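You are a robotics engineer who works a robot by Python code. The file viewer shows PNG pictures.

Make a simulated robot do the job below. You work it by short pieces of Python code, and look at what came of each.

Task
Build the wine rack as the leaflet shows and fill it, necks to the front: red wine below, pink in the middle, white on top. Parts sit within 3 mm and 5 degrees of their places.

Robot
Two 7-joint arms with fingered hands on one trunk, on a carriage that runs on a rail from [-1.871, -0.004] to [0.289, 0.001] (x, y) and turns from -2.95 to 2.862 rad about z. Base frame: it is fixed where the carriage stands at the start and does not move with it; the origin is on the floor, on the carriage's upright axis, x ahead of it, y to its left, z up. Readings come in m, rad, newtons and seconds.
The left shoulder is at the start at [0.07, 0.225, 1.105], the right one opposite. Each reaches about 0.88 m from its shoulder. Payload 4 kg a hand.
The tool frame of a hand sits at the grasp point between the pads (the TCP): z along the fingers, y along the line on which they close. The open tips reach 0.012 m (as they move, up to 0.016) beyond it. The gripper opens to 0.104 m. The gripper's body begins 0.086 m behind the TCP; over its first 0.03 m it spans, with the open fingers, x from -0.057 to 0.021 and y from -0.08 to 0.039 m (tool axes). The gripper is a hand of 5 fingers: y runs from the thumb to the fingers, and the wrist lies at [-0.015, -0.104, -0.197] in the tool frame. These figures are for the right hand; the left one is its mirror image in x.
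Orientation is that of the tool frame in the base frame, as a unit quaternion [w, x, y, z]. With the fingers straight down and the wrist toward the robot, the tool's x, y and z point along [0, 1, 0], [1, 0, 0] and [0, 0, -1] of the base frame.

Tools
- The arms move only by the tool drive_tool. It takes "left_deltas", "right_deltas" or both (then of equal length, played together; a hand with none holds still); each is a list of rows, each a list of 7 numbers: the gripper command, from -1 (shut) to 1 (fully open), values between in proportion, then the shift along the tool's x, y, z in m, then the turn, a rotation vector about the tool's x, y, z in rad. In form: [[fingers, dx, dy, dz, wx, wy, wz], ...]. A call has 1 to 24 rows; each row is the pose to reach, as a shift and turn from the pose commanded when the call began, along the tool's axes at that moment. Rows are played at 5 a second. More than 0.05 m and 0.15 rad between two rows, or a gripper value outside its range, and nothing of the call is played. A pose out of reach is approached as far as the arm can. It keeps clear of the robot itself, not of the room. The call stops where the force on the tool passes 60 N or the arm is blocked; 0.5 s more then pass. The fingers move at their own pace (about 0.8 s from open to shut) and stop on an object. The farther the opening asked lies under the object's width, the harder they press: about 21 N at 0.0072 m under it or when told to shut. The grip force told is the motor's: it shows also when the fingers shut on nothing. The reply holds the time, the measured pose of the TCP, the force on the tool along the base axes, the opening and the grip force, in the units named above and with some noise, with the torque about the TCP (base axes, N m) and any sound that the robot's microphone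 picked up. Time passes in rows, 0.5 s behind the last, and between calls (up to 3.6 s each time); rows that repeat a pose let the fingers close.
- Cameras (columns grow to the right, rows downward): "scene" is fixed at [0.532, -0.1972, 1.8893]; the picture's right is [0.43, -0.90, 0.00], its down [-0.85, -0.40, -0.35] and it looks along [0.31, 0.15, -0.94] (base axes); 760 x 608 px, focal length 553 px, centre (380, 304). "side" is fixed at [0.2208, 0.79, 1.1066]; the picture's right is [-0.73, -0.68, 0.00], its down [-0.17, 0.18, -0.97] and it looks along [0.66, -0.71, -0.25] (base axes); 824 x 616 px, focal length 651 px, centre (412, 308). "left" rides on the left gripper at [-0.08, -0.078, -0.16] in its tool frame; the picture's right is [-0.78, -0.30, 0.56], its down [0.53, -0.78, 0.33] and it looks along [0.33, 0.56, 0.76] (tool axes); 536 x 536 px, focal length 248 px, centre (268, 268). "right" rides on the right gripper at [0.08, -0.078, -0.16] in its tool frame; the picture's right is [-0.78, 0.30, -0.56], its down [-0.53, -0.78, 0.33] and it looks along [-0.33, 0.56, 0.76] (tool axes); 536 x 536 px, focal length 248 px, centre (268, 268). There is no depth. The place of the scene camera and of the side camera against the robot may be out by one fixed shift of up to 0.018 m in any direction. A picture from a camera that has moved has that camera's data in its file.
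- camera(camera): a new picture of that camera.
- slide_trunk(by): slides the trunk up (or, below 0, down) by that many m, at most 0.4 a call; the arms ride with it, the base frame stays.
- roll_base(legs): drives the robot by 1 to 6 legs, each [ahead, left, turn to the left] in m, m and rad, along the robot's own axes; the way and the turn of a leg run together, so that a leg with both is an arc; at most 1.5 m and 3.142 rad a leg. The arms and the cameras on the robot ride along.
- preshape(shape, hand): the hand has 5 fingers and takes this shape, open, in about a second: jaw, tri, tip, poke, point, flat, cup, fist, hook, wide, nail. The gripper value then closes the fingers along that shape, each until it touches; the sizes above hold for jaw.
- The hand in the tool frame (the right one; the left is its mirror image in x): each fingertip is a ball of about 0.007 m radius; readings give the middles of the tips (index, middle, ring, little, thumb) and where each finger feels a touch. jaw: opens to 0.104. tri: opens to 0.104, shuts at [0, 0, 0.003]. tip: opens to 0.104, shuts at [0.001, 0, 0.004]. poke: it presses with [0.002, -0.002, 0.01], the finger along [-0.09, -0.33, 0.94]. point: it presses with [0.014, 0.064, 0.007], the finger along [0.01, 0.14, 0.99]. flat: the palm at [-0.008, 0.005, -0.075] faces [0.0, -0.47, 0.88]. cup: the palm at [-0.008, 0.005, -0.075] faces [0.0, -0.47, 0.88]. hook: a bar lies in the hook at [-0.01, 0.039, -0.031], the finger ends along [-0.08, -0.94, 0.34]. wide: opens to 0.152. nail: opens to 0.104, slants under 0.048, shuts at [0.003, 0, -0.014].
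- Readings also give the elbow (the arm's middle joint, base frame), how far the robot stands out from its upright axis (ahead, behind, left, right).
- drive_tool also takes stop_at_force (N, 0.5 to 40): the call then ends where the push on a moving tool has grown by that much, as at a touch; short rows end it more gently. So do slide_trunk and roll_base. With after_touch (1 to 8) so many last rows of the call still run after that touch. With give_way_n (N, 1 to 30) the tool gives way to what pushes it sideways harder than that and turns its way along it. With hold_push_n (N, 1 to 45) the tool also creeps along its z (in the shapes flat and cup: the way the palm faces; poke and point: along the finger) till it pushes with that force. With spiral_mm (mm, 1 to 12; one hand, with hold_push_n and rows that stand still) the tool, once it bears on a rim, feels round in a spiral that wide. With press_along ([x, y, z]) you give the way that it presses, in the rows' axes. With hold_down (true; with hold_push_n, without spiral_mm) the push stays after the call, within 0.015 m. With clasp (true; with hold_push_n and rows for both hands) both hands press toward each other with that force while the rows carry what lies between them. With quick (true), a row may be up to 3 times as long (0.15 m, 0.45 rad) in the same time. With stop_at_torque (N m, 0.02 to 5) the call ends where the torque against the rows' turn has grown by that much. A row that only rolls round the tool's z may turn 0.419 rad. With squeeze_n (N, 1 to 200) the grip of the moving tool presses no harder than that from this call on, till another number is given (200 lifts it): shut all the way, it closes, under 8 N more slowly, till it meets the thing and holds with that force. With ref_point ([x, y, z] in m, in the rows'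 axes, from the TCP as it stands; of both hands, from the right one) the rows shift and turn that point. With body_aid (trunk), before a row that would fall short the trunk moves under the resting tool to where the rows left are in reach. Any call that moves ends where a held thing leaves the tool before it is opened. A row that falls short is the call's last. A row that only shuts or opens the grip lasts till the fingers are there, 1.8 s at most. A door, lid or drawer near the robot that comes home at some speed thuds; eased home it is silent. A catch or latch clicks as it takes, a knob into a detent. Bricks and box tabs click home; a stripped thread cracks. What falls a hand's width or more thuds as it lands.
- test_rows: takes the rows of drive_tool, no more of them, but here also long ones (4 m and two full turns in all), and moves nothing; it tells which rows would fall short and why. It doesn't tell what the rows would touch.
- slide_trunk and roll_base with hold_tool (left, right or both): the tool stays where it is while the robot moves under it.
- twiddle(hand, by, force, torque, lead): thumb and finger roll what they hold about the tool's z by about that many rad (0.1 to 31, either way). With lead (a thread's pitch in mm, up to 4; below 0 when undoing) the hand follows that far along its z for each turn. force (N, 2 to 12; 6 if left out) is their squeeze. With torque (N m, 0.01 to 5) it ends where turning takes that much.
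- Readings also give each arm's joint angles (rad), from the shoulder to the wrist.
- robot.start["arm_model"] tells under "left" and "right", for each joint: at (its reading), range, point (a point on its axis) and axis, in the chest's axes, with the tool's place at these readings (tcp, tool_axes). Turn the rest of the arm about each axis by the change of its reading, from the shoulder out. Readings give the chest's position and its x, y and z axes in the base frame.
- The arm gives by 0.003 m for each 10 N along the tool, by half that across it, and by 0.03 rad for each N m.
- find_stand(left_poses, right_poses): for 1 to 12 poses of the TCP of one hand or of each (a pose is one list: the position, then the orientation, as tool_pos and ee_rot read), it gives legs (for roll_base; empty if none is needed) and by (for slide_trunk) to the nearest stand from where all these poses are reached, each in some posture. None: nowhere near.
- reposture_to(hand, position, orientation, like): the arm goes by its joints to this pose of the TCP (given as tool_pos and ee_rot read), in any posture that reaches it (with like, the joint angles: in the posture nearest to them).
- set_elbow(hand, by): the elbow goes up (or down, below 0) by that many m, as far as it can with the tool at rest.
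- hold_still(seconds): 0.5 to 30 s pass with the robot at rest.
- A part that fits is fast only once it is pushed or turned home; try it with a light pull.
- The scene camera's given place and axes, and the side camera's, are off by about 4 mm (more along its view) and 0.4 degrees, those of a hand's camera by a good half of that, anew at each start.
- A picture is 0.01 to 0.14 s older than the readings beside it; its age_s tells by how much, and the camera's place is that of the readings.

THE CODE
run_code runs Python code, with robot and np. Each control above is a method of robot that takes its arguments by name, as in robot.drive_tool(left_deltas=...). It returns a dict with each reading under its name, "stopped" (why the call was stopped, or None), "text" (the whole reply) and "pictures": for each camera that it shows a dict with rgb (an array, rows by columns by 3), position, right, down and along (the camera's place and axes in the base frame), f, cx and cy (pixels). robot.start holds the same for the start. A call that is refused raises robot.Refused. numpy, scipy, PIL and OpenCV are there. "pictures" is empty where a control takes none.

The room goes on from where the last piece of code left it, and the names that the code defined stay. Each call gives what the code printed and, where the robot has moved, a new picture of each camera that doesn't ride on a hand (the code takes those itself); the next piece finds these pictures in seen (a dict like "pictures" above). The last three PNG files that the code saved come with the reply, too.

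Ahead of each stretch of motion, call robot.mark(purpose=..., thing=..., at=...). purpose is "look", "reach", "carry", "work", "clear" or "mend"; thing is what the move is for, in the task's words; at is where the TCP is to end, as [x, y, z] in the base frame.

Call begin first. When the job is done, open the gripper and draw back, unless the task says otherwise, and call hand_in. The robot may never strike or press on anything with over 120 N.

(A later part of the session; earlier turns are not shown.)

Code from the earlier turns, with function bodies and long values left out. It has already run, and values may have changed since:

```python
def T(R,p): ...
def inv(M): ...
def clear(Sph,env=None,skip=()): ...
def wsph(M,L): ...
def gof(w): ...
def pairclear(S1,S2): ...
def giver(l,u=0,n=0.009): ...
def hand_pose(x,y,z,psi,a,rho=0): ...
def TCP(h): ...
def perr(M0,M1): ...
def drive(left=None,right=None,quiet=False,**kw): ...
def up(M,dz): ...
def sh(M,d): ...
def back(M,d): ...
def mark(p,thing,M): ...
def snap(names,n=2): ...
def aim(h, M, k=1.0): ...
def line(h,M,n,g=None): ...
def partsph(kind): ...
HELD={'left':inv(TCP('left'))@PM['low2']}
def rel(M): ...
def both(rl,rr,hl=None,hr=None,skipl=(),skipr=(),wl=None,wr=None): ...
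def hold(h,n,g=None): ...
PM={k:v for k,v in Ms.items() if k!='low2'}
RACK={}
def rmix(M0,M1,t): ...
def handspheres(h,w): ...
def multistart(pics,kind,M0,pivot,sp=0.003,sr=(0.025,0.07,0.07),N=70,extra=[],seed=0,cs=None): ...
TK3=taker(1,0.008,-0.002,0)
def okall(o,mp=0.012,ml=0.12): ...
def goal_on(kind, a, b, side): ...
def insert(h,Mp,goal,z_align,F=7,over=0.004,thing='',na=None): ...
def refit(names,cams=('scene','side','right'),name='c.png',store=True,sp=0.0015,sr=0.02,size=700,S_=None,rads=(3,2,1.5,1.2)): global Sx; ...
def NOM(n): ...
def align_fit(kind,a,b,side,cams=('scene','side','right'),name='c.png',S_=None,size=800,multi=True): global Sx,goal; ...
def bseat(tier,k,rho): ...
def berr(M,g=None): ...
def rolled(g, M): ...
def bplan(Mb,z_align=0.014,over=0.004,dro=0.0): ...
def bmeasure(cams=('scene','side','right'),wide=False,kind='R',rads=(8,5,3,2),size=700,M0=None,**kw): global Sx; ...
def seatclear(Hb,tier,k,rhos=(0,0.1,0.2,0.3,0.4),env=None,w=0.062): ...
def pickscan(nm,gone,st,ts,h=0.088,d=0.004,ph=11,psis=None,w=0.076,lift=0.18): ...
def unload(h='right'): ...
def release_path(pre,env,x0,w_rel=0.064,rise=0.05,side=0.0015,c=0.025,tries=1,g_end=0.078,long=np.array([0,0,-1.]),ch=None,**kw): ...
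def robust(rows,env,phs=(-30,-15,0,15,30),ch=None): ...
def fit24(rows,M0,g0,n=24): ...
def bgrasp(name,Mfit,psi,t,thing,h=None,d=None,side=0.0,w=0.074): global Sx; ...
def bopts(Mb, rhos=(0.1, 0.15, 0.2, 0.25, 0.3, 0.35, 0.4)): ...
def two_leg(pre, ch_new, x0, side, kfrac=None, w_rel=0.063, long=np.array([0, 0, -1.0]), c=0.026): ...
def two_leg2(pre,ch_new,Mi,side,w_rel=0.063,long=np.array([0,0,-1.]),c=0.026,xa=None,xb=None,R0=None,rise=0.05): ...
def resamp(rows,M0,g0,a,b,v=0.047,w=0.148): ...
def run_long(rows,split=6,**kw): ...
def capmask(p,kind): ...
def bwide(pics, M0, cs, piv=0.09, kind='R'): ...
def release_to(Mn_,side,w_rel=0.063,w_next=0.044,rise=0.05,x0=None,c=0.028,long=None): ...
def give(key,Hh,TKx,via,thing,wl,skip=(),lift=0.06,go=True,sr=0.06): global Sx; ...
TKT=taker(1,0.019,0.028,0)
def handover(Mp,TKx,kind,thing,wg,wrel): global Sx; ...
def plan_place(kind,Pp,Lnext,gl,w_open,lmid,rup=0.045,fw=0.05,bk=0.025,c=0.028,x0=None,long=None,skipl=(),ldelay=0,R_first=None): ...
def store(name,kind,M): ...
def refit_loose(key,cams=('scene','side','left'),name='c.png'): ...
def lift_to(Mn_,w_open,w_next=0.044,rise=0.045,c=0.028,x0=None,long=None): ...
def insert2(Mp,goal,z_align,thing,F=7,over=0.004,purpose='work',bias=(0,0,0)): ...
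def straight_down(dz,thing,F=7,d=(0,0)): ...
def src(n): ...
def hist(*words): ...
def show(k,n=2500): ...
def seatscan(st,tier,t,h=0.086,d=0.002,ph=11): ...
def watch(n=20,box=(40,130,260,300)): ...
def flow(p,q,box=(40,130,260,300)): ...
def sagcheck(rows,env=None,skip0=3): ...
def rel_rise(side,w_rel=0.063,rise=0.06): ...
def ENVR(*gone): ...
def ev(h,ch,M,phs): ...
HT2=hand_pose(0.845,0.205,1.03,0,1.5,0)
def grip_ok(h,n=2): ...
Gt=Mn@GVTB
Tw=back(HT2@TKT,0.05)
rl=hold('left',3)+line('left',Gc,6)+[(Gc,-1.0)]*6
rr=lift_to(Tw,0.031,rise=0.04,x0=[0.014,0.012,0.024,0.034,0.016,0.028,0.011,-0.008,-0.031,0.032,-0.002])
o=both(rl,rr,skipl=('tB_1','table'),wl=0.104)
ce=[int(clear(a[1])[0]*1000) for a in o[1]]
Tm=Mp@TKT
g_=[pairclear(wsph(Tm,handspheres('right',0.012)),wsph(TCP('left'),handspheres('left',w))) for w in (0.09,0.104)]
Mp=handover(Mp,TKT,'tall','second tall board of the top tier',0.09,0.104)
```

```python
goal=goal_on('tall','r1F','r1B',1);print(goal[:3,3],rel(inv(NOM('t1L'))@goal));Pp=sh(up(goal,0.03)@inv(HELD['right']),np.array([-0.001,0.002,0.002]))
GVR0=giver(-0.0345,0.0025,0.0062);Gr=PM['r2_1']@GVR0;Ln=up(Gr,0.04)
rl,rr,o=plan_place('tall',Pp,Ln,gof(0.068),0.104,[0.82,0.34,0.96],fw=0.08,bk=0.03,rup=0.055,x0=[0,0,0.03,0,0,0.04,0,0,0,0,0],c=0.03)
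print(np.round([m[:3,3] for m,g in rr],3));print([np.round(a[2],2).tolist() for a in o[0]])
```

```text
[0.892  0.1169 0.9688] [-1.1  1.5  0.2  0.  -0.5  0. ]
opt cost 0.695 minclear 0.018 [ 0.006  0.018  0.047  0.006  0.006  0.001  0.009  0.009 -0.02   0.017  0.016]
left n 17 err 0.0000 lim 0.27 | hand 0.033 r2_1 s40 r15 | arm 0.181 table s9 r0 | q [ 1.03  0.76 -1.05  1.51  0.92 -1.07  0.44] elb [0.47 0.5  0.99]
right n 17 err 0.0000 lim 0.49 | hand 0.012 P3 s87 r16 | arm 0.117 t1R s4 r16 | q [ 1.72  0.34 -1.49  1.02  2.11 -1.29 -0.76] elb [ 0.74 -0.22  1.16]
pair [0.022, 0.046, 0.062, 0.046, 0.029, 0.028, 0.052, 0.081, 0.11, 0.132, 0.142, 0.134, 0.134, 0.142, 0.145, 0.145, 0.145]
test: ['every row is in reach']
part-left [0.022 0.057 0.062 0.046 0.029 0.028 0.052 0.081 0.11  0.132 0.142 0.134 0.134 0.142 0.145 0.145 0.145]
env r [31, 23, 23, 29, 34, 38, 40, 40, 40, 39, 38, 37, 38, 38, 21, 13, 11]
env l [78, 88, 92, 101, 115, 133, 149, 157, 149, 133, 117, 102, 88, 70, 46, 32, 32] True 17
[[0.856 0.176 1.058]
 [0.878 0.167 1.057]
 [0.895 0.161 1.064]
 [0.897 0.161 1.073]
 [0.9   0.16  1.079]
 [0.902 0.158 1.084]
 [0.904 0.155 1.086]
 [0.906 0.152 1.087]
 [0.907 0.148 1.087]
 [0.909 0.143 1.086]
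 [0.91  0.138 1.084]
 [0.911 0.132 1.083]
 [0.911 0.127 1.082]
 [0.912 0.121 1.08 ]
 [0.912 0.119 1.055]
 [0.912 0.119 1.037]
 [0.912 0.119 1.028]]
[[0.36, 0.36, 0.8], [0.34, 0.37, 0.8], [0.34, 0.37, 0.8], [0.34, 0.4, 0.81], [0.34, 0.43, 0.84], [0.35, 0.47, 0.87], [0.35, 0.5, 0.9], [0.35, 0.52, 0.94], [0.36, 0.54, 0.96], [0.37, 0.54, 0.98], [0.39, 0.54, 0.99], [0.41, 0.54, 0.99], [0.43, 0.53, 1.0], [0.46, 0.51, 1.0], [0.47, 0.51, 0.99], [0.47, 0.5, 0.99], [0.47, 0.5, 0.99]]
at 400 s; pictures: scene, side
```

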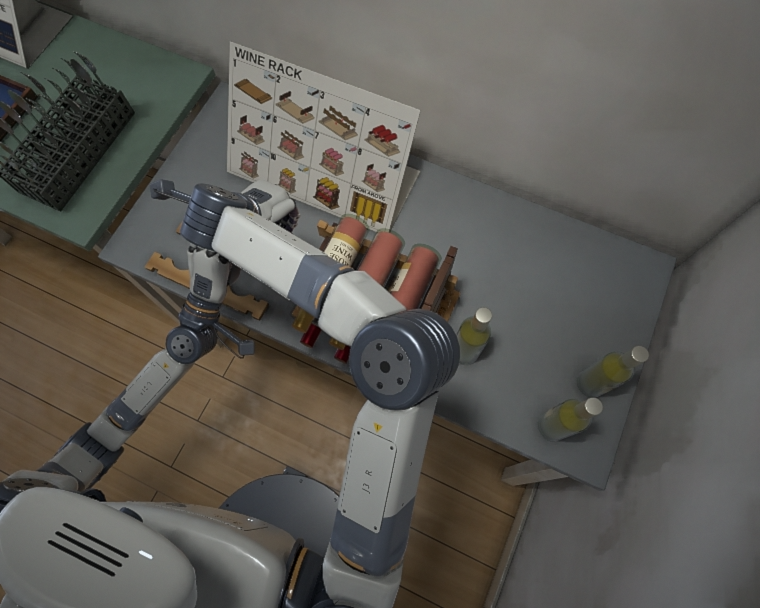

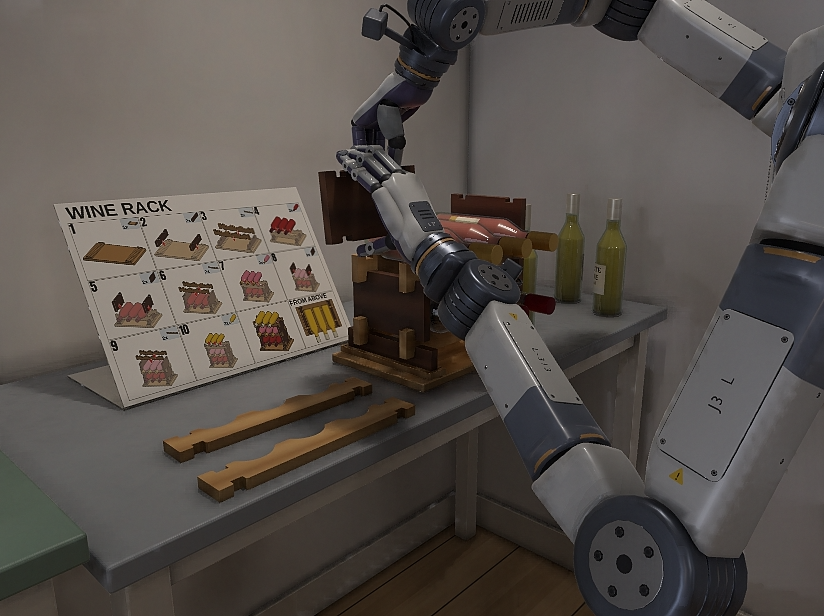

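```python
mark('carry','second tall board of the top tier',goal@inv(HELD['right']))
r=drive(left=rl,right=rr)
Sx=snap(('scene','side','right','left'),n=1)
Mp,g2,Ms,cs=align_fit('tall','r1F','r1B',1,S_=Sx,cams=('scene','side','right','left'))
```

```text
t 404.2 stopped: None | base [0.2814, 0.0008, 0.227] z 1.1114
  * right_touch : [[0.0056, 0.0053, 0.0039], [-0.0107, 0.0047, 0.0038], [-0.0277, 0.0032, -0.0007], None, [-0.0008, -0.0088, 0.0036]]
  * left joints allow a turn about the tool's z of : [1.571, -2.443]
  * right joints allow a turn about the tool's z of : [2.967, -0.524]
  left [0.8761, 0.3753, 0.8119] err [-1.8 -0.1  0.6 11.3  2.7  2.2] F [0.9, 0.5, -0.5] Tq [0.02, -0.01, 0.0] open 0.0687 grip 0.1 
     q [ 1.01  0.75 -1.02  1.52  0.9  -1.1   0.44] elb [0.4734, 0.5014, 0.9815] sw -22
  right [0.9127, 0.1175, 1.0255] err [ 1.  -1.7 -2.6 -4.5 -1.5  0.1] F [0.2, -0.1, -0.9] Tq [0.03, -0.04, 0.02] open 0.0081 grip 12.3 
     q [ 1.72  0.34 -1.49  1.01  2.11 -1.3  -0.76] elb [0.7366, -0.2207, 1.1611] sw -3
multi [  0.1  -0.1  -0.6 -34.1   8.8  16. ] [0.84 0.84 0.84 0.84 0.81 0.81 0.81 0.81 0.81]
fit: [(352, 0.13), (378, 0.1), (375, 0.13), (628, 0.22)]
  obj 0 tall moved [ 0.   0.2  0.2  0.7 -0.4  0.1] sd [0.2 0.3 0.3 2.3 3.2 2.2]
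  pic shifts [[-0.1, -0.0, -0.1, 0.0, -0.0, 0.0], [-0.4, 0.1, 0.4, -0.1, -0.0, -0.0], [0.2, 0.9, 0.1, -0.2, 2.2, -0.6], [0.1, 0.2, 1.6, -0.0, 5.3, 1.4]]
  in-hand change [-0.1 -0.2  1.1 -1.9  0.9 -0.5]  part vs goal [-0.  29.2  0.9 -2.2  0.9 -0.4]
fit: [(351, 0.13), (374, 0.1), (375, 0.13), (628, 0.22)]
  obj 0 tall moved [-0.  -0.1 -0.   0.2  0.2 -0.1] sd [0.3 0.3 0.3 2.5 3.2 2.2]
  obj 1 rail moved [-0.1 -0.4 -0.1 -1.9  0.3  0.8] sd [ 0.3  0.5  0.9 15.6 13.5  3.1]
  obj 2 rail moved [ 0.  -0.   0.  -1.1  0.8  2.9] sd [ 0.5  1.   0.9 18.7  9.1 10.2]
  pic shifts [[-0.1, -0.1, -0.2, 0.0, -0.0, 0.0], [-0.4, 0.1, 0.4, -0.1, -0.0, -0.1], [0.2, 0.9, 0.0, -0.2, 2.3, -0.7], [0.1, 0.2, 1.6, -0.0, 5.3, 1.4]]
  r1F vs stored [ 0.4 -0.1  0.1 -0.   0.   0.1]
  r1B vs stored [ 0.   0.  -0.  -0.   0.2  0.1]
  goal moved [-0.2 -0.2  0.2  0.   0.2  0. ]  part vs new goal [ 0.2 29.4  0.8 -2.2  0.7 -0.4]
  notch offset at r1F [-0.2 -2.9 30.3]
  notch offset at r1B [ 0.1 -1.7 28.5]
at 404 s; pictures: scene, side, c.png
```

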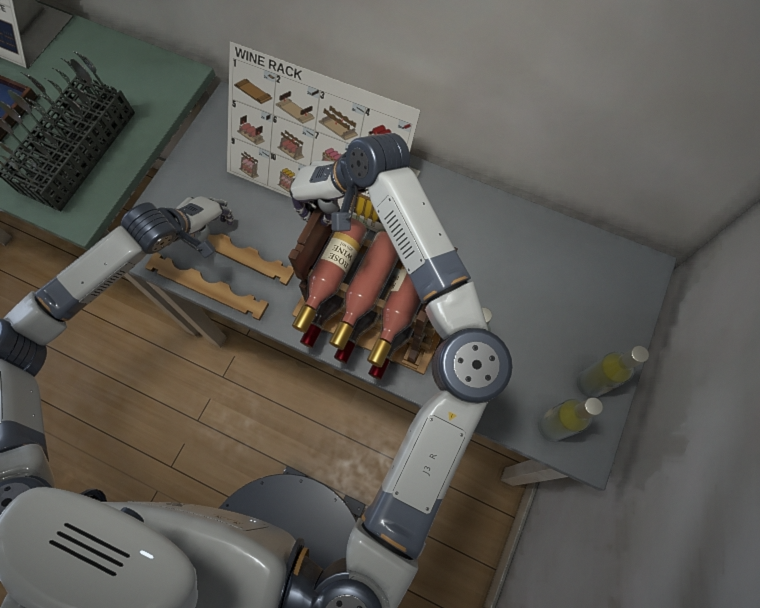

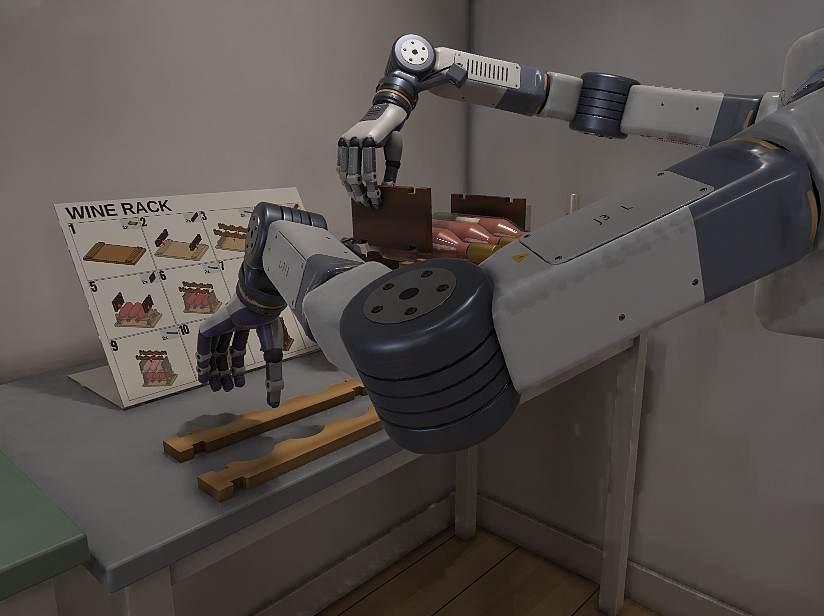

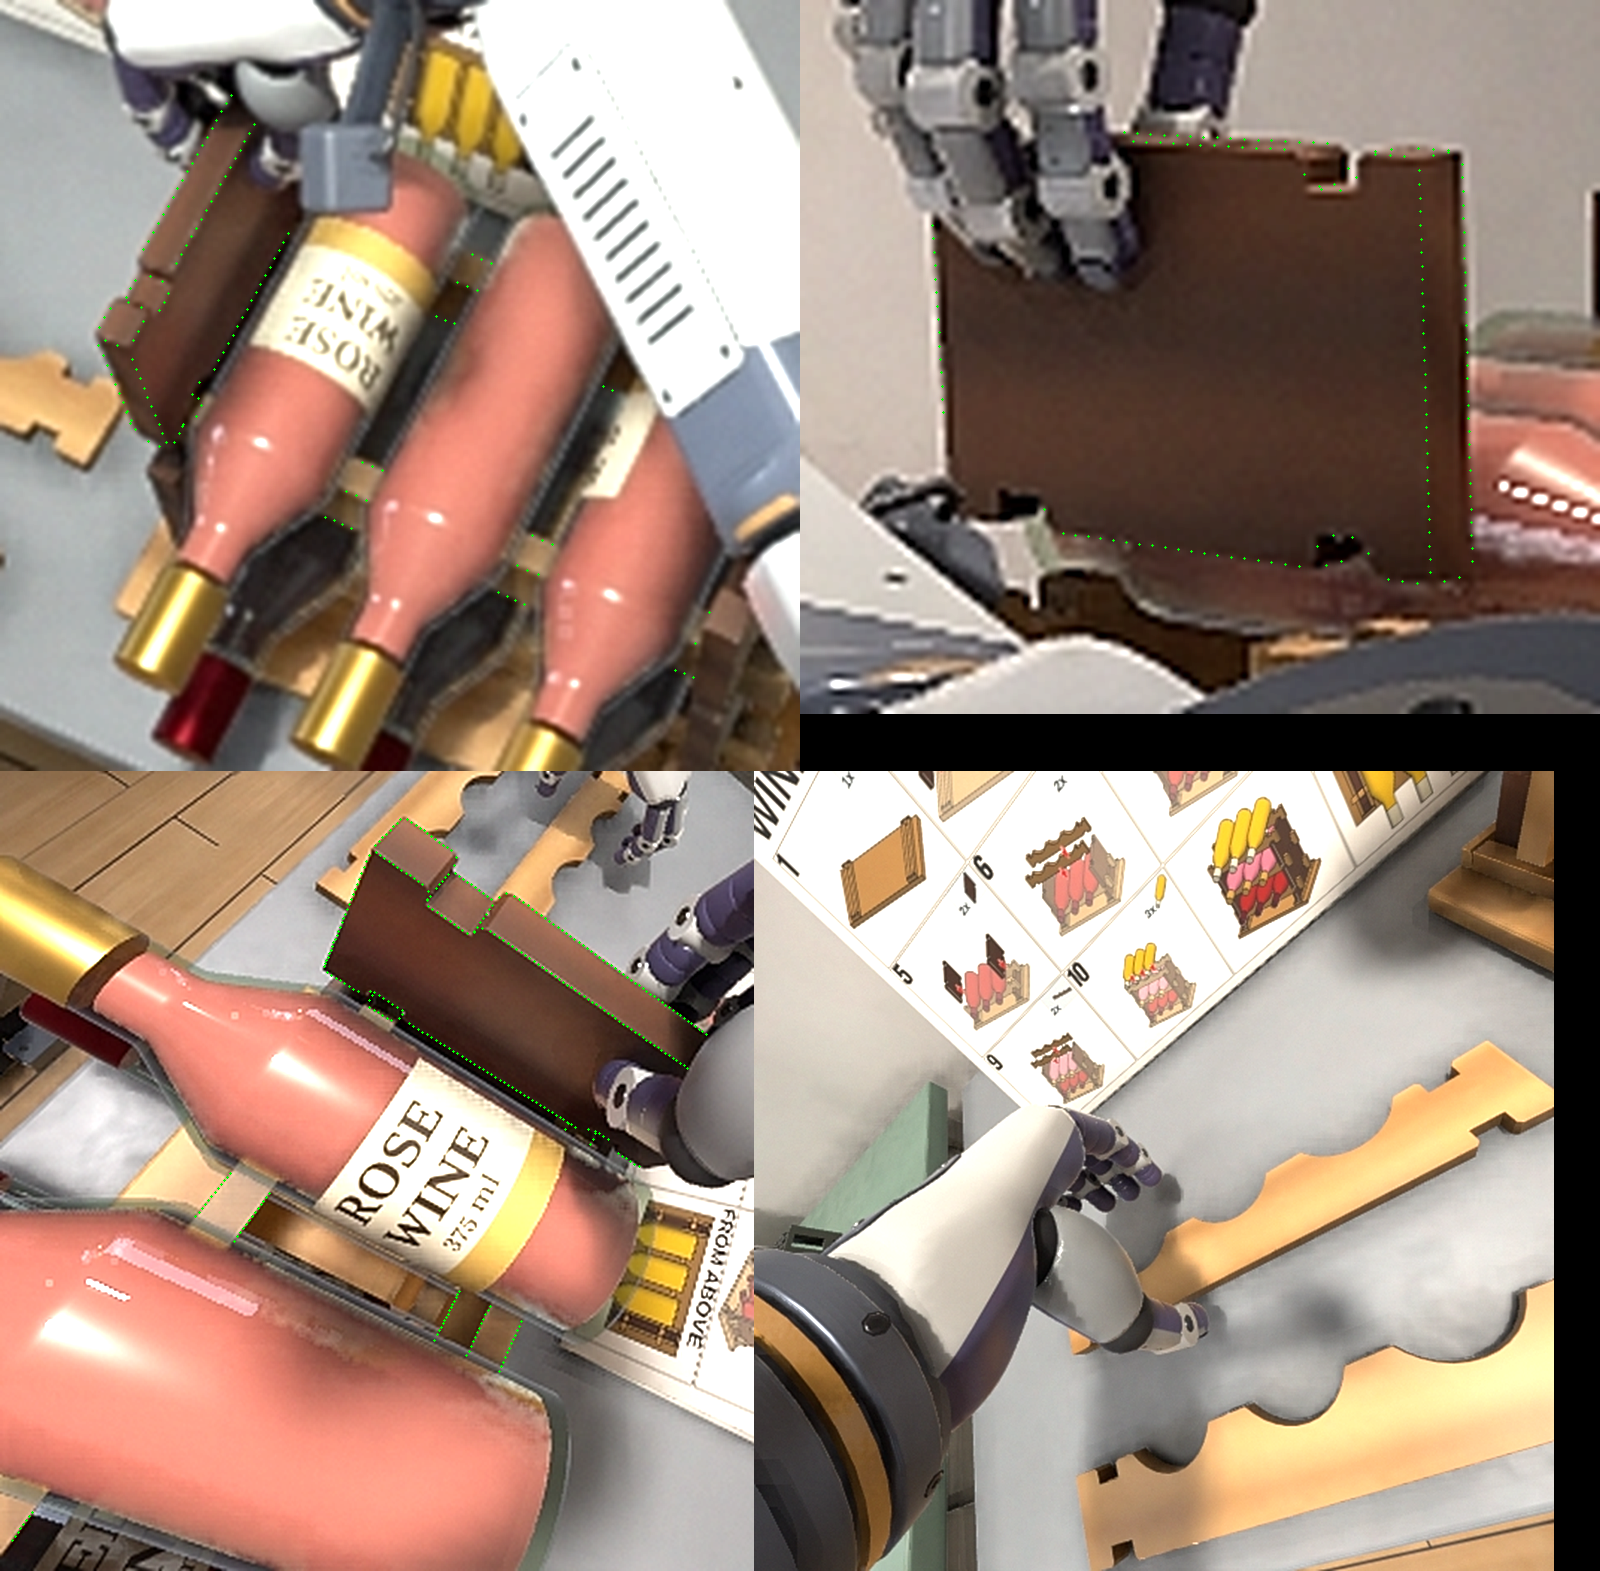

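```python
print(g2[:3,3],RACK['t0L'][1][:3,3],NOM('t1L')[:3,3],RACK['t1R'][1][:3,3],NOM('t1R')[:3,3])
goal=T(rmix(g2,NOM('t1L'),0.8),np.array([0.8923,0.1174,0.9686]))
r=insert('right',Mp,goal,0.021,F=7,over=0.004,thing='second tall board of the top tier',na=2)
Sx=snap(('scene','side','right'),n=1);pics=[Sx[k] for k in ('scene','side','right')]
M1=multistart(pics,'tall',TCP('right')@HELD['right'],TCP('right')[:3,3],0.003,(0.04,0.04,0.04),N=50);HELD['right']=inv(TCP('right'))@M1
Mp,g2,Ms,cs=align_fit('tall','r1F','r1B',1,multi=False,S_=Sx)
```

```text
[0.8918 0.1167 0.9685] [0.8925 0.1174 0.8685] [0.8931 0.1171 0.9672] [ 0.8934 -0.1221  0.9683] [ 0.894  -0.1229  0.9672]
t 406.3 stopped: None | base [0.2813, 0.0008, 0.227] z 1.1104
  * right_touch : [[0.0059, 0.0061, 0.0039], [-0.0091, 0.0037, 0.0035], [-0.0273, 0.0029, -0.0001], None, [-0.0011, -0.0093, 0.0029]]
  * right joints allow a turn about the tool's z of : [3.142, -0.698]
  right [0.9128, 0.1183, 0.9954] err [ 1.  -1.   0.3 -3.8 -4.9  7.8] F [0.3, 0.5, 4.2] Tq [0.01, -0.02, 0.04] open 0.0081 grip 12.1 
     q [ 1.65  0.38 -1.48  1.08  2.08 -1.22 -0.78] elb [0.7404, -0.2328, 1.1405] sw -4
went down 30.1 of 29.1
multi [ 0.9 -0.4 -0.2 13.9  6.  -2. ] [0.89 0.89 0.89 0.89 0.89 0.89 0.89 0.68 0.45]
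fit: [(353, 0.14), (342, 0.09), (342, 0.13)]
  obj 0 tall moved [-0.9 -0.2  0.6 -5.9 -3.  -2.1] sd [0.3 0.4 0.4 7.9 4.6 3.6]
  obj 1 rail moved [ 0.1  0.6  0.  -2.1  1.6 -1.8] sd [ 0.4  0.5  0.9 10.6 14.2  6.9]
  obj 2 rail moved [ 0.2  0.   0.1 -0.7 -5.1  2.6] sd [ 0.6  1.   0.9 18.9  9.5 12.9]
  pic shifts [[-0.1, -0.1, -0.2, 0.0, -0.0, 0.0], [-0.3, -0.0, 0.3, -0.1, -0.0, -0.1], [-0.7, 0.7, -0.5, 0.7, 2.0, 1.4]]
  r1F vs stored [-0.6  0.  -0.1 -0.1 -0.1  0.1]
  r1B vs stored [-0.   0.1 -0.2  0.3  0.1  0. ]
  goal moved [-0.2  0.1  0.2 -0.  -0.8  0. ]  part vs new goal [ 0.2 -0.5 -0.5  0.5  1.   0. ]
  notch offset at r1F [-0.2 -0.  -0.1]
  notch offset at r1B [ 0.6  1.7 -1. ]
at 406 s; pictures: scene, side, c.png
```

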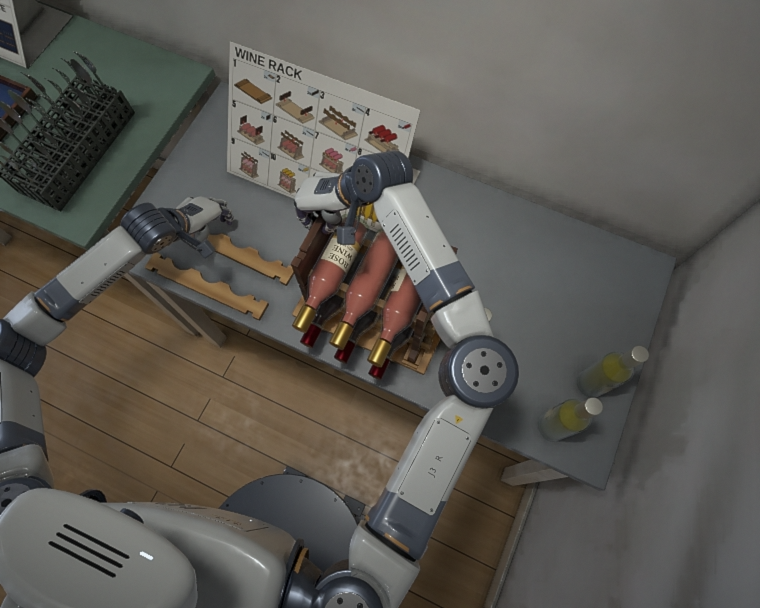

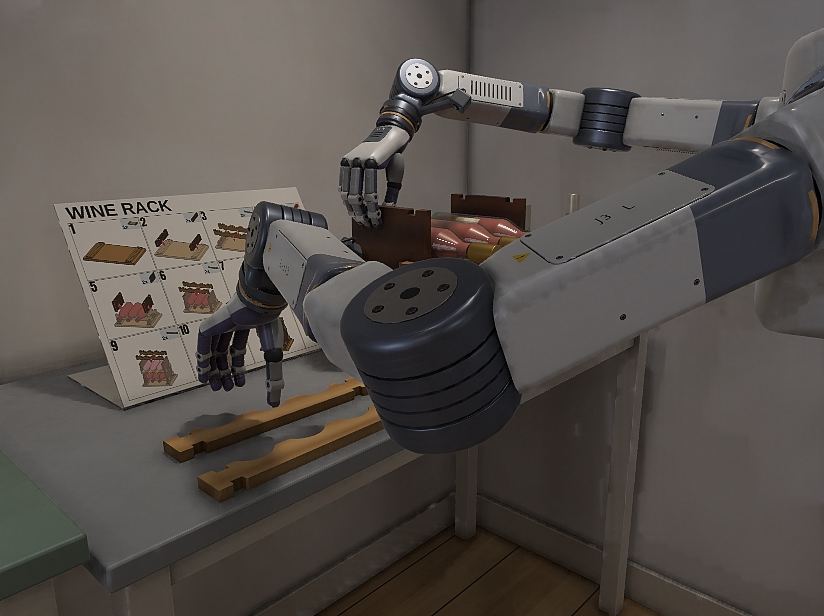

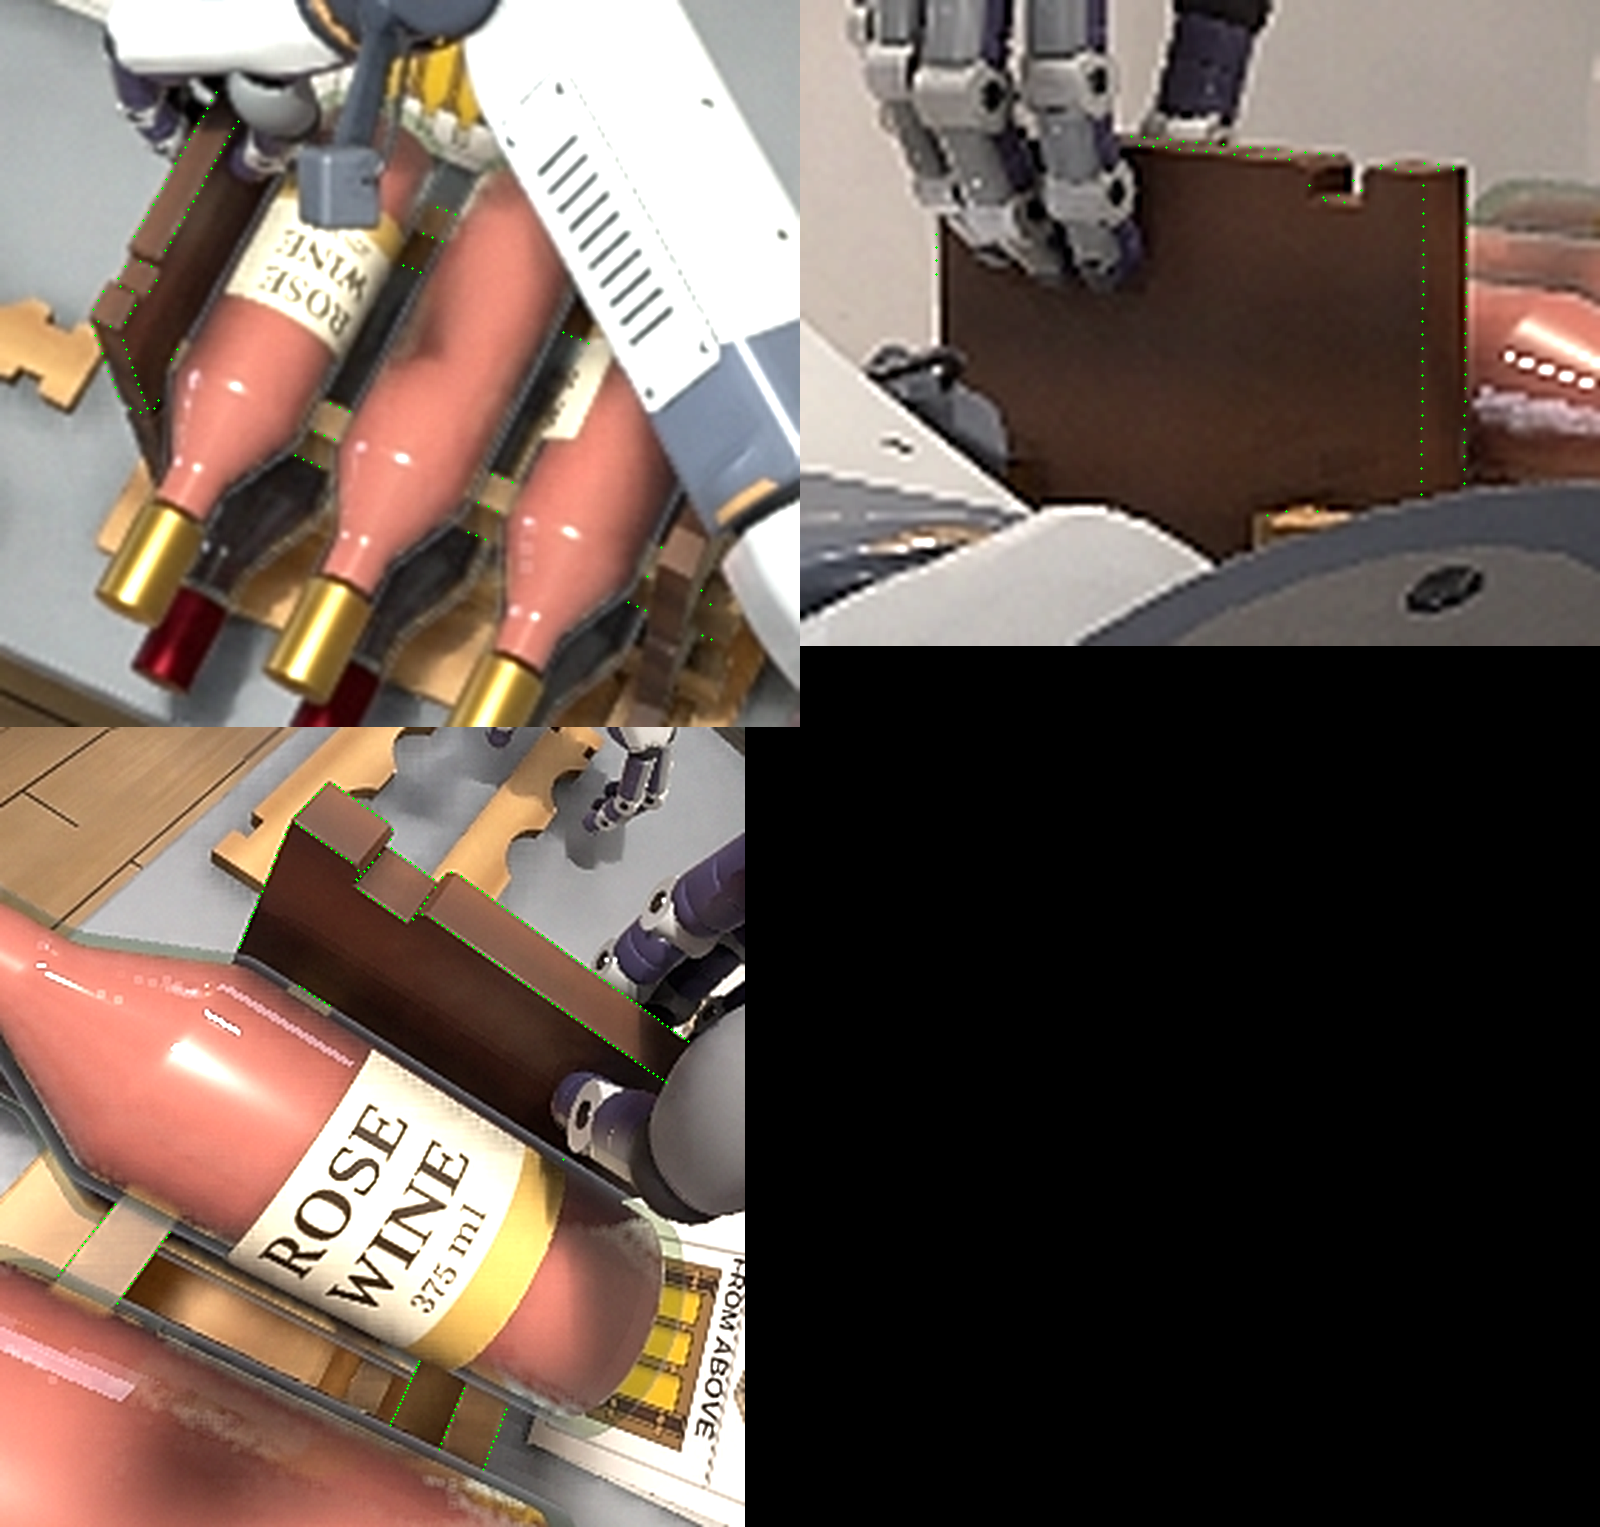

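```python
store('t1L','tall',Mp);print(rel(inv(NOM('t1L'))@Mp))
Mn=refit_loose('r2_1')
Gr=Mn@GVR0;Gc=aim('left',sh(Gr,np.array([0.0008,0,0])),0.7)
H4=hand_pose(0.835,0.215,1.08,0,1.5,0);Tw=back(H4@TK3,0.062);rr=lift_to(Tw,0.032,rise=0.04)
print('at handover',clear(wsph(H4@GVR0,handspheres('left',0.068))),clear(wsph(H4,partsph('rail'))))
rl=hold('left',2)+line('left',Gc,5)+[(Gc,-1.0)]*8
o=both(rl,rr,skipl=('r2_1','table'),wl=0.068);print(okall(o),[int(clear(a[1])[0]*1000) for a in o[1]],len(rr),len(rl))
```

```text
[-0.8  0.9 -0.6  0.5  0.2  0. ]
fit: [(381, 0.13), (407, 0.11), (715, 0.18)]
  obj 0 rail moved [ 0.2  0.1 -0.3  1.9  5.4 -0.1] sd [0.1 0.1 0.2 1.3 4.5 0.9]
  pic shifts [[-0.1, -0.1, -0.2, 0.0, -0.0, -0.1], [-0.3, 0.0, 0.4, 0.1, 0.1, -0.1], [-0.1, 0.2, 1.6, 0.1, 4.5, 1.2]]
r2_1 moved [-0.1  0.2 -0.3 -0.3  0.1 -0. ]
open clear (0.006429502455184286, 'P3', 40) (0.007989002939892579, 't1L', 0)
opt cost 0.742 minclear 0.034 [ 0.006  0.009  0.019  0.015  0.016  0.017  0.005 -0.003 -0.027  0.029  0.002]
at handover (0.09823296451629784, 'P3', 68) (0.044642195874878526, 't1L', 32)
left n 18 err 0.0000 lim 0.92 | hand 0.034 r1_1 s42 r6 | arm 0.152 r1_1 s9 r6 | q [ 0.96  0.72 -1.03  1.45  0.88 -1.    0.41] elb [0.47 0.49 0.97]
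right n 18 err 0.0000 lim 0.36 | hand 0.006 P3 s40 r0 | arm 0.093 t1R s6 r0 | q [ 2.28 -0.04 -1.91  1.15  1.81 -1.43  1.33] elb [ 0.65 -0.11  1.33]
pair [0.152, 0.152, 0.154, 0.162, 0.174, 0.174, 0.174, 0.174, 0.174, 0.175, 0.177, 0.179, 0.181, 0.183, 0.185, 0.184, 0.184, 0.184]
test: ['every row is in reach']
True [6, 6, 6, 7, 16, 26, 38, 50, 62, 74, 85, 97, 105, 112, 119, 124, 127, 128] 18 15
at 406 s; pictures: scene, side, c.png
```

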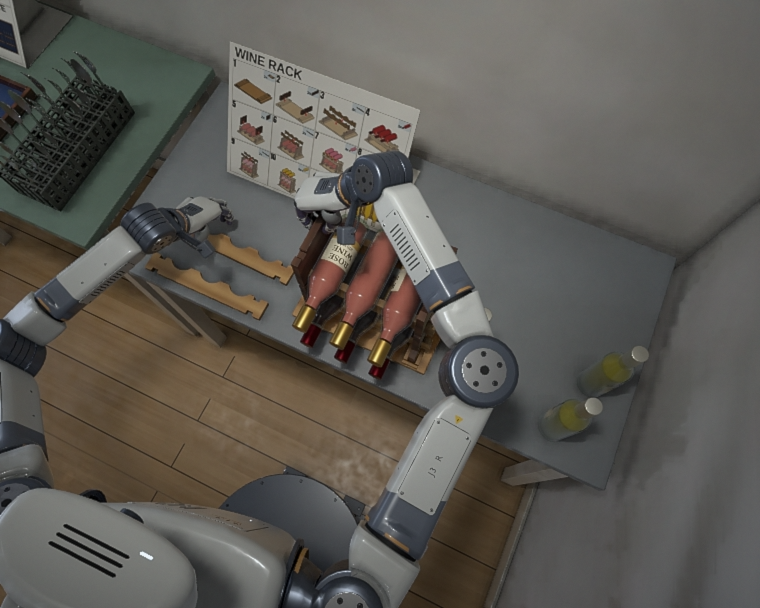

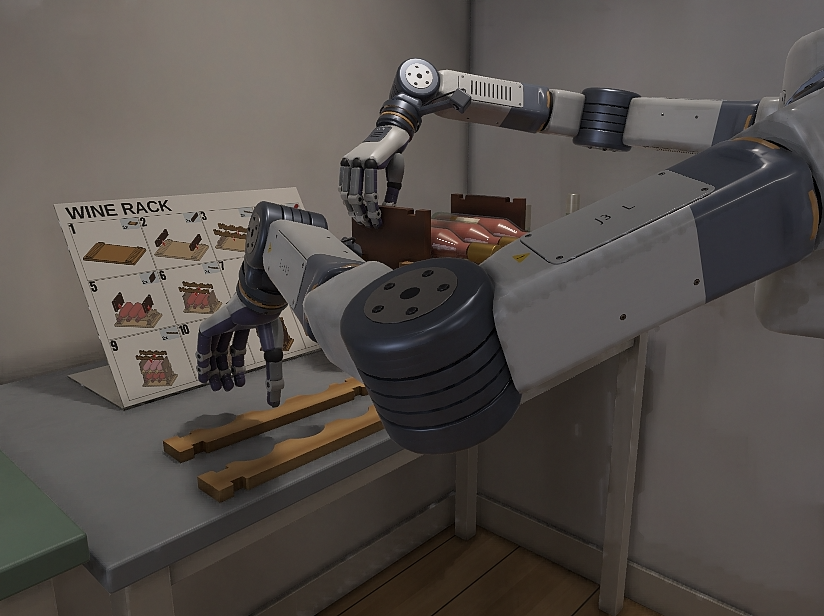

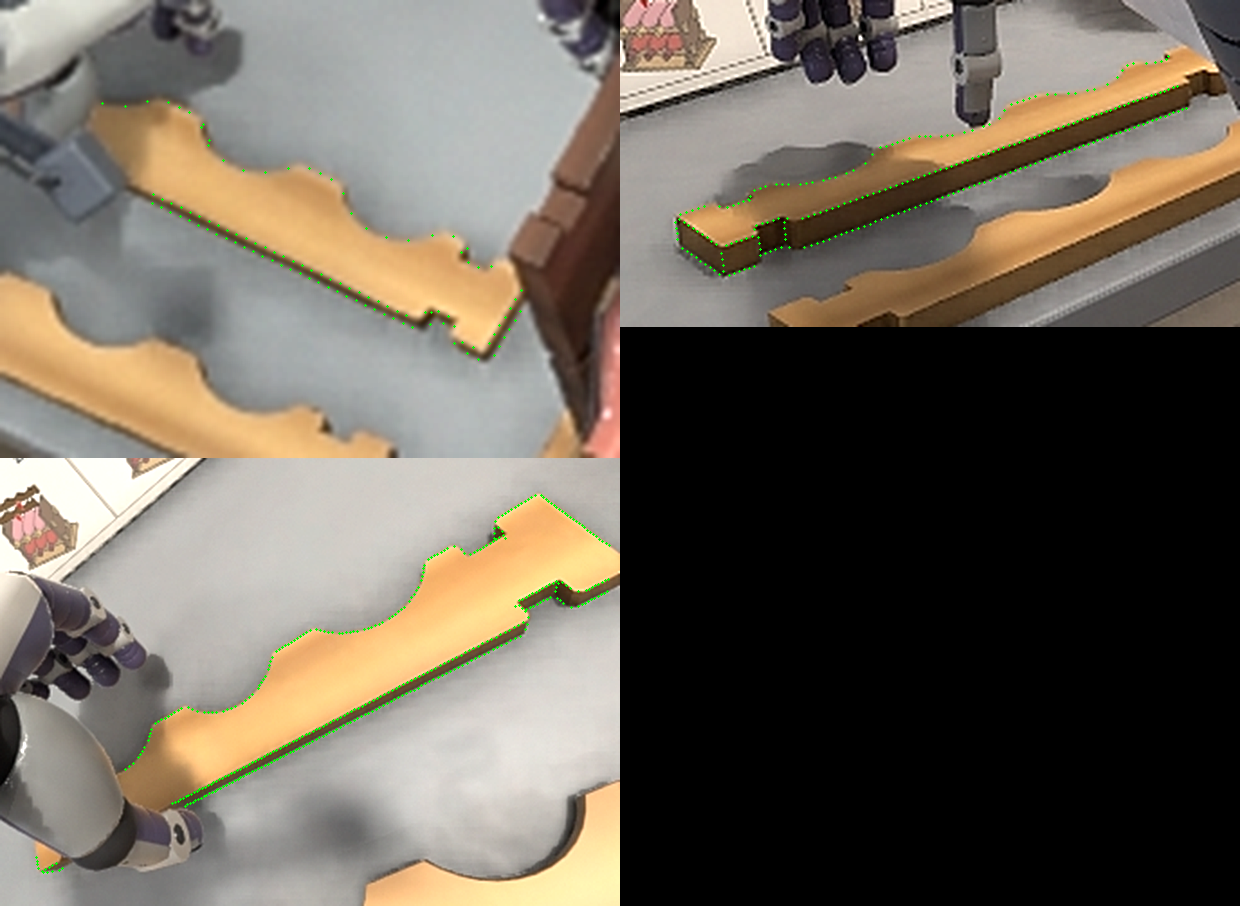

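```python
mark('reach','rear rail of the top tier',Gr)
r=drive(left=rl,right=rr);HELD.pop('right',None);print(grip_ok('left'),np.round(perr(Gr,TCP('left')),1))
Ms,cs=refit(('t1R','t1L'),name='d.png',size=600)
Mn=refit_loose('r2_1',cams=('side','left'))
rl=give('r2_1',H4,TK3,[0.84,0.375,1.03,0.55],'rear rail of the top tier',0.036,sr=0.05,go=False)
```

```text
t 410.3 stopped: None | base [0.2813, 0.0008, 0.227] z 1.1129
  * left_touch : [[-0.006, 0.0214, 0.0054], [0.0102, 0.021, 0.004], None, None, [-0.001, -0.022, 0.0023]]
  * left joints allow a turn about the tool's z of : [1.571, -2.269]
  * right joints allow a turn about the tool's z of : [0.524, -2.094]
  left [0.8801, 0.3731, 0.7711] err [-0.  -2.7  1.  12.2  2.5  5.3] F [-1.1, 0.0, 3.2] Tq [0.0, -0.08, 0.04] open 0.033 grip 21.0 
     q [ 0.95  0.72 -1.03  1.45  0.86 -1.02  0.42] elb [0.4721, 0.492, 0.9695] sw -21
  right [0.8388, 0.2062, 1.1377] err [-0.4 -0.8 -2.1 -7.  -7.2  3.1] F [0.5, 0.0, 1.0] Tq [0.0, -0.02, -0.03] open 0.0426 grip 0.0 
     q [ 2.26 -0.04 -1.88  1.17  1.76 -1.45  1.35] elb [0.6528, -0.1135, 1.3261] sw 37
True [ 1.9 -2.3  0.1  5.2  1.6  3.7]
fit: [(303, 0.15), (425, 0.21), (492, 0.17)]
  obj 0 tall moved [ 0.3 -0.1 -0.4  0.1 -0.   2.5] sd [0.4 0.3 0.4 6.  6.1 4.2]
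  obj 1 tall moved [-0.3 -0.1 -0.1 -6.5  0.4 -2. ] sd [0.3 0.3 0.3 4.4 4.4 3.7]
  pic shifts [[-0.3, -0.5, 0.2, -0.0, 0.1, -0.1], [-0.3, -0.0, 0.3, -0.2, 0.2, -0.0], [0.0, 0.2, 0.0, 0.9, 1.5, 2.3]]
t1R vs stored [ 0.3 -0.4  0.1  0.   0.1  0. ] vs nominal [-0.2  0.6 -0.7  0.2 -0.   0.1]
t1L vs stored [-0.3 -0.1  0.1 -0.4 -0.1 -0. ] vs nominal [-1.1  0.8 -0.4  0.1  0.   0. ]
fit: [(489, 0.12), (579, 0.18)]
  obj 0 rail moved [ 2.  -0.3  0.1  1.6  8.1  3.8] sd [0.1 0.1 0.1 1.2 4.1 1. ]
  pic shifts [[-0.4, 0.0, 0.4, 0.0, 0.1, -0.1], [1.0, -0.8, 0.6, -0.6, 4.3, 3.9]]
r2_1 moved [ 0.3  2.1  0.1 -0.5  0.1  0.2]
left n 15 err 0.0000 lim 0.30 | hand 0.023 t1L s107 r11 | arm 0.162 r1_1 s9 r0 | q [ 0.3   0.38 -0.42  2.16 -0.97 -0.39  1.26] elb [0.38 0.38 0.81]
right n 15 err 0.0000 lim 0.37 | hand 0.129 t1L s20 r0 | arm 0.268 P2 s1 r0 | q [ 2.26 -0.03 -1.88  1.16  1.76 -1.45  1.34] elb [ 0.65 -0.11  1.32]
pair [0.174, 0.155, 0.132, 0.12, 0.121, 0.127, 0.136, 0.116, 0.088, 0.073, 0.062, 0.052, 0.043, 0.027, 0.019]
test: ['every row is in reach']
[0.341 0.319 0.287 0.249 0.214 0.181 0.147 0.114 0.086 0.071 0.06  0.05  0.041 0.036 0.034]
env [0.045 0.05  0.055 0.06  0.055 0.054 0.056 0.069 0.065 0.046 0.027 0.023 0.034 0.041 0.045]
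at 410 s; pictures: scene, side, d.png, c.png
```

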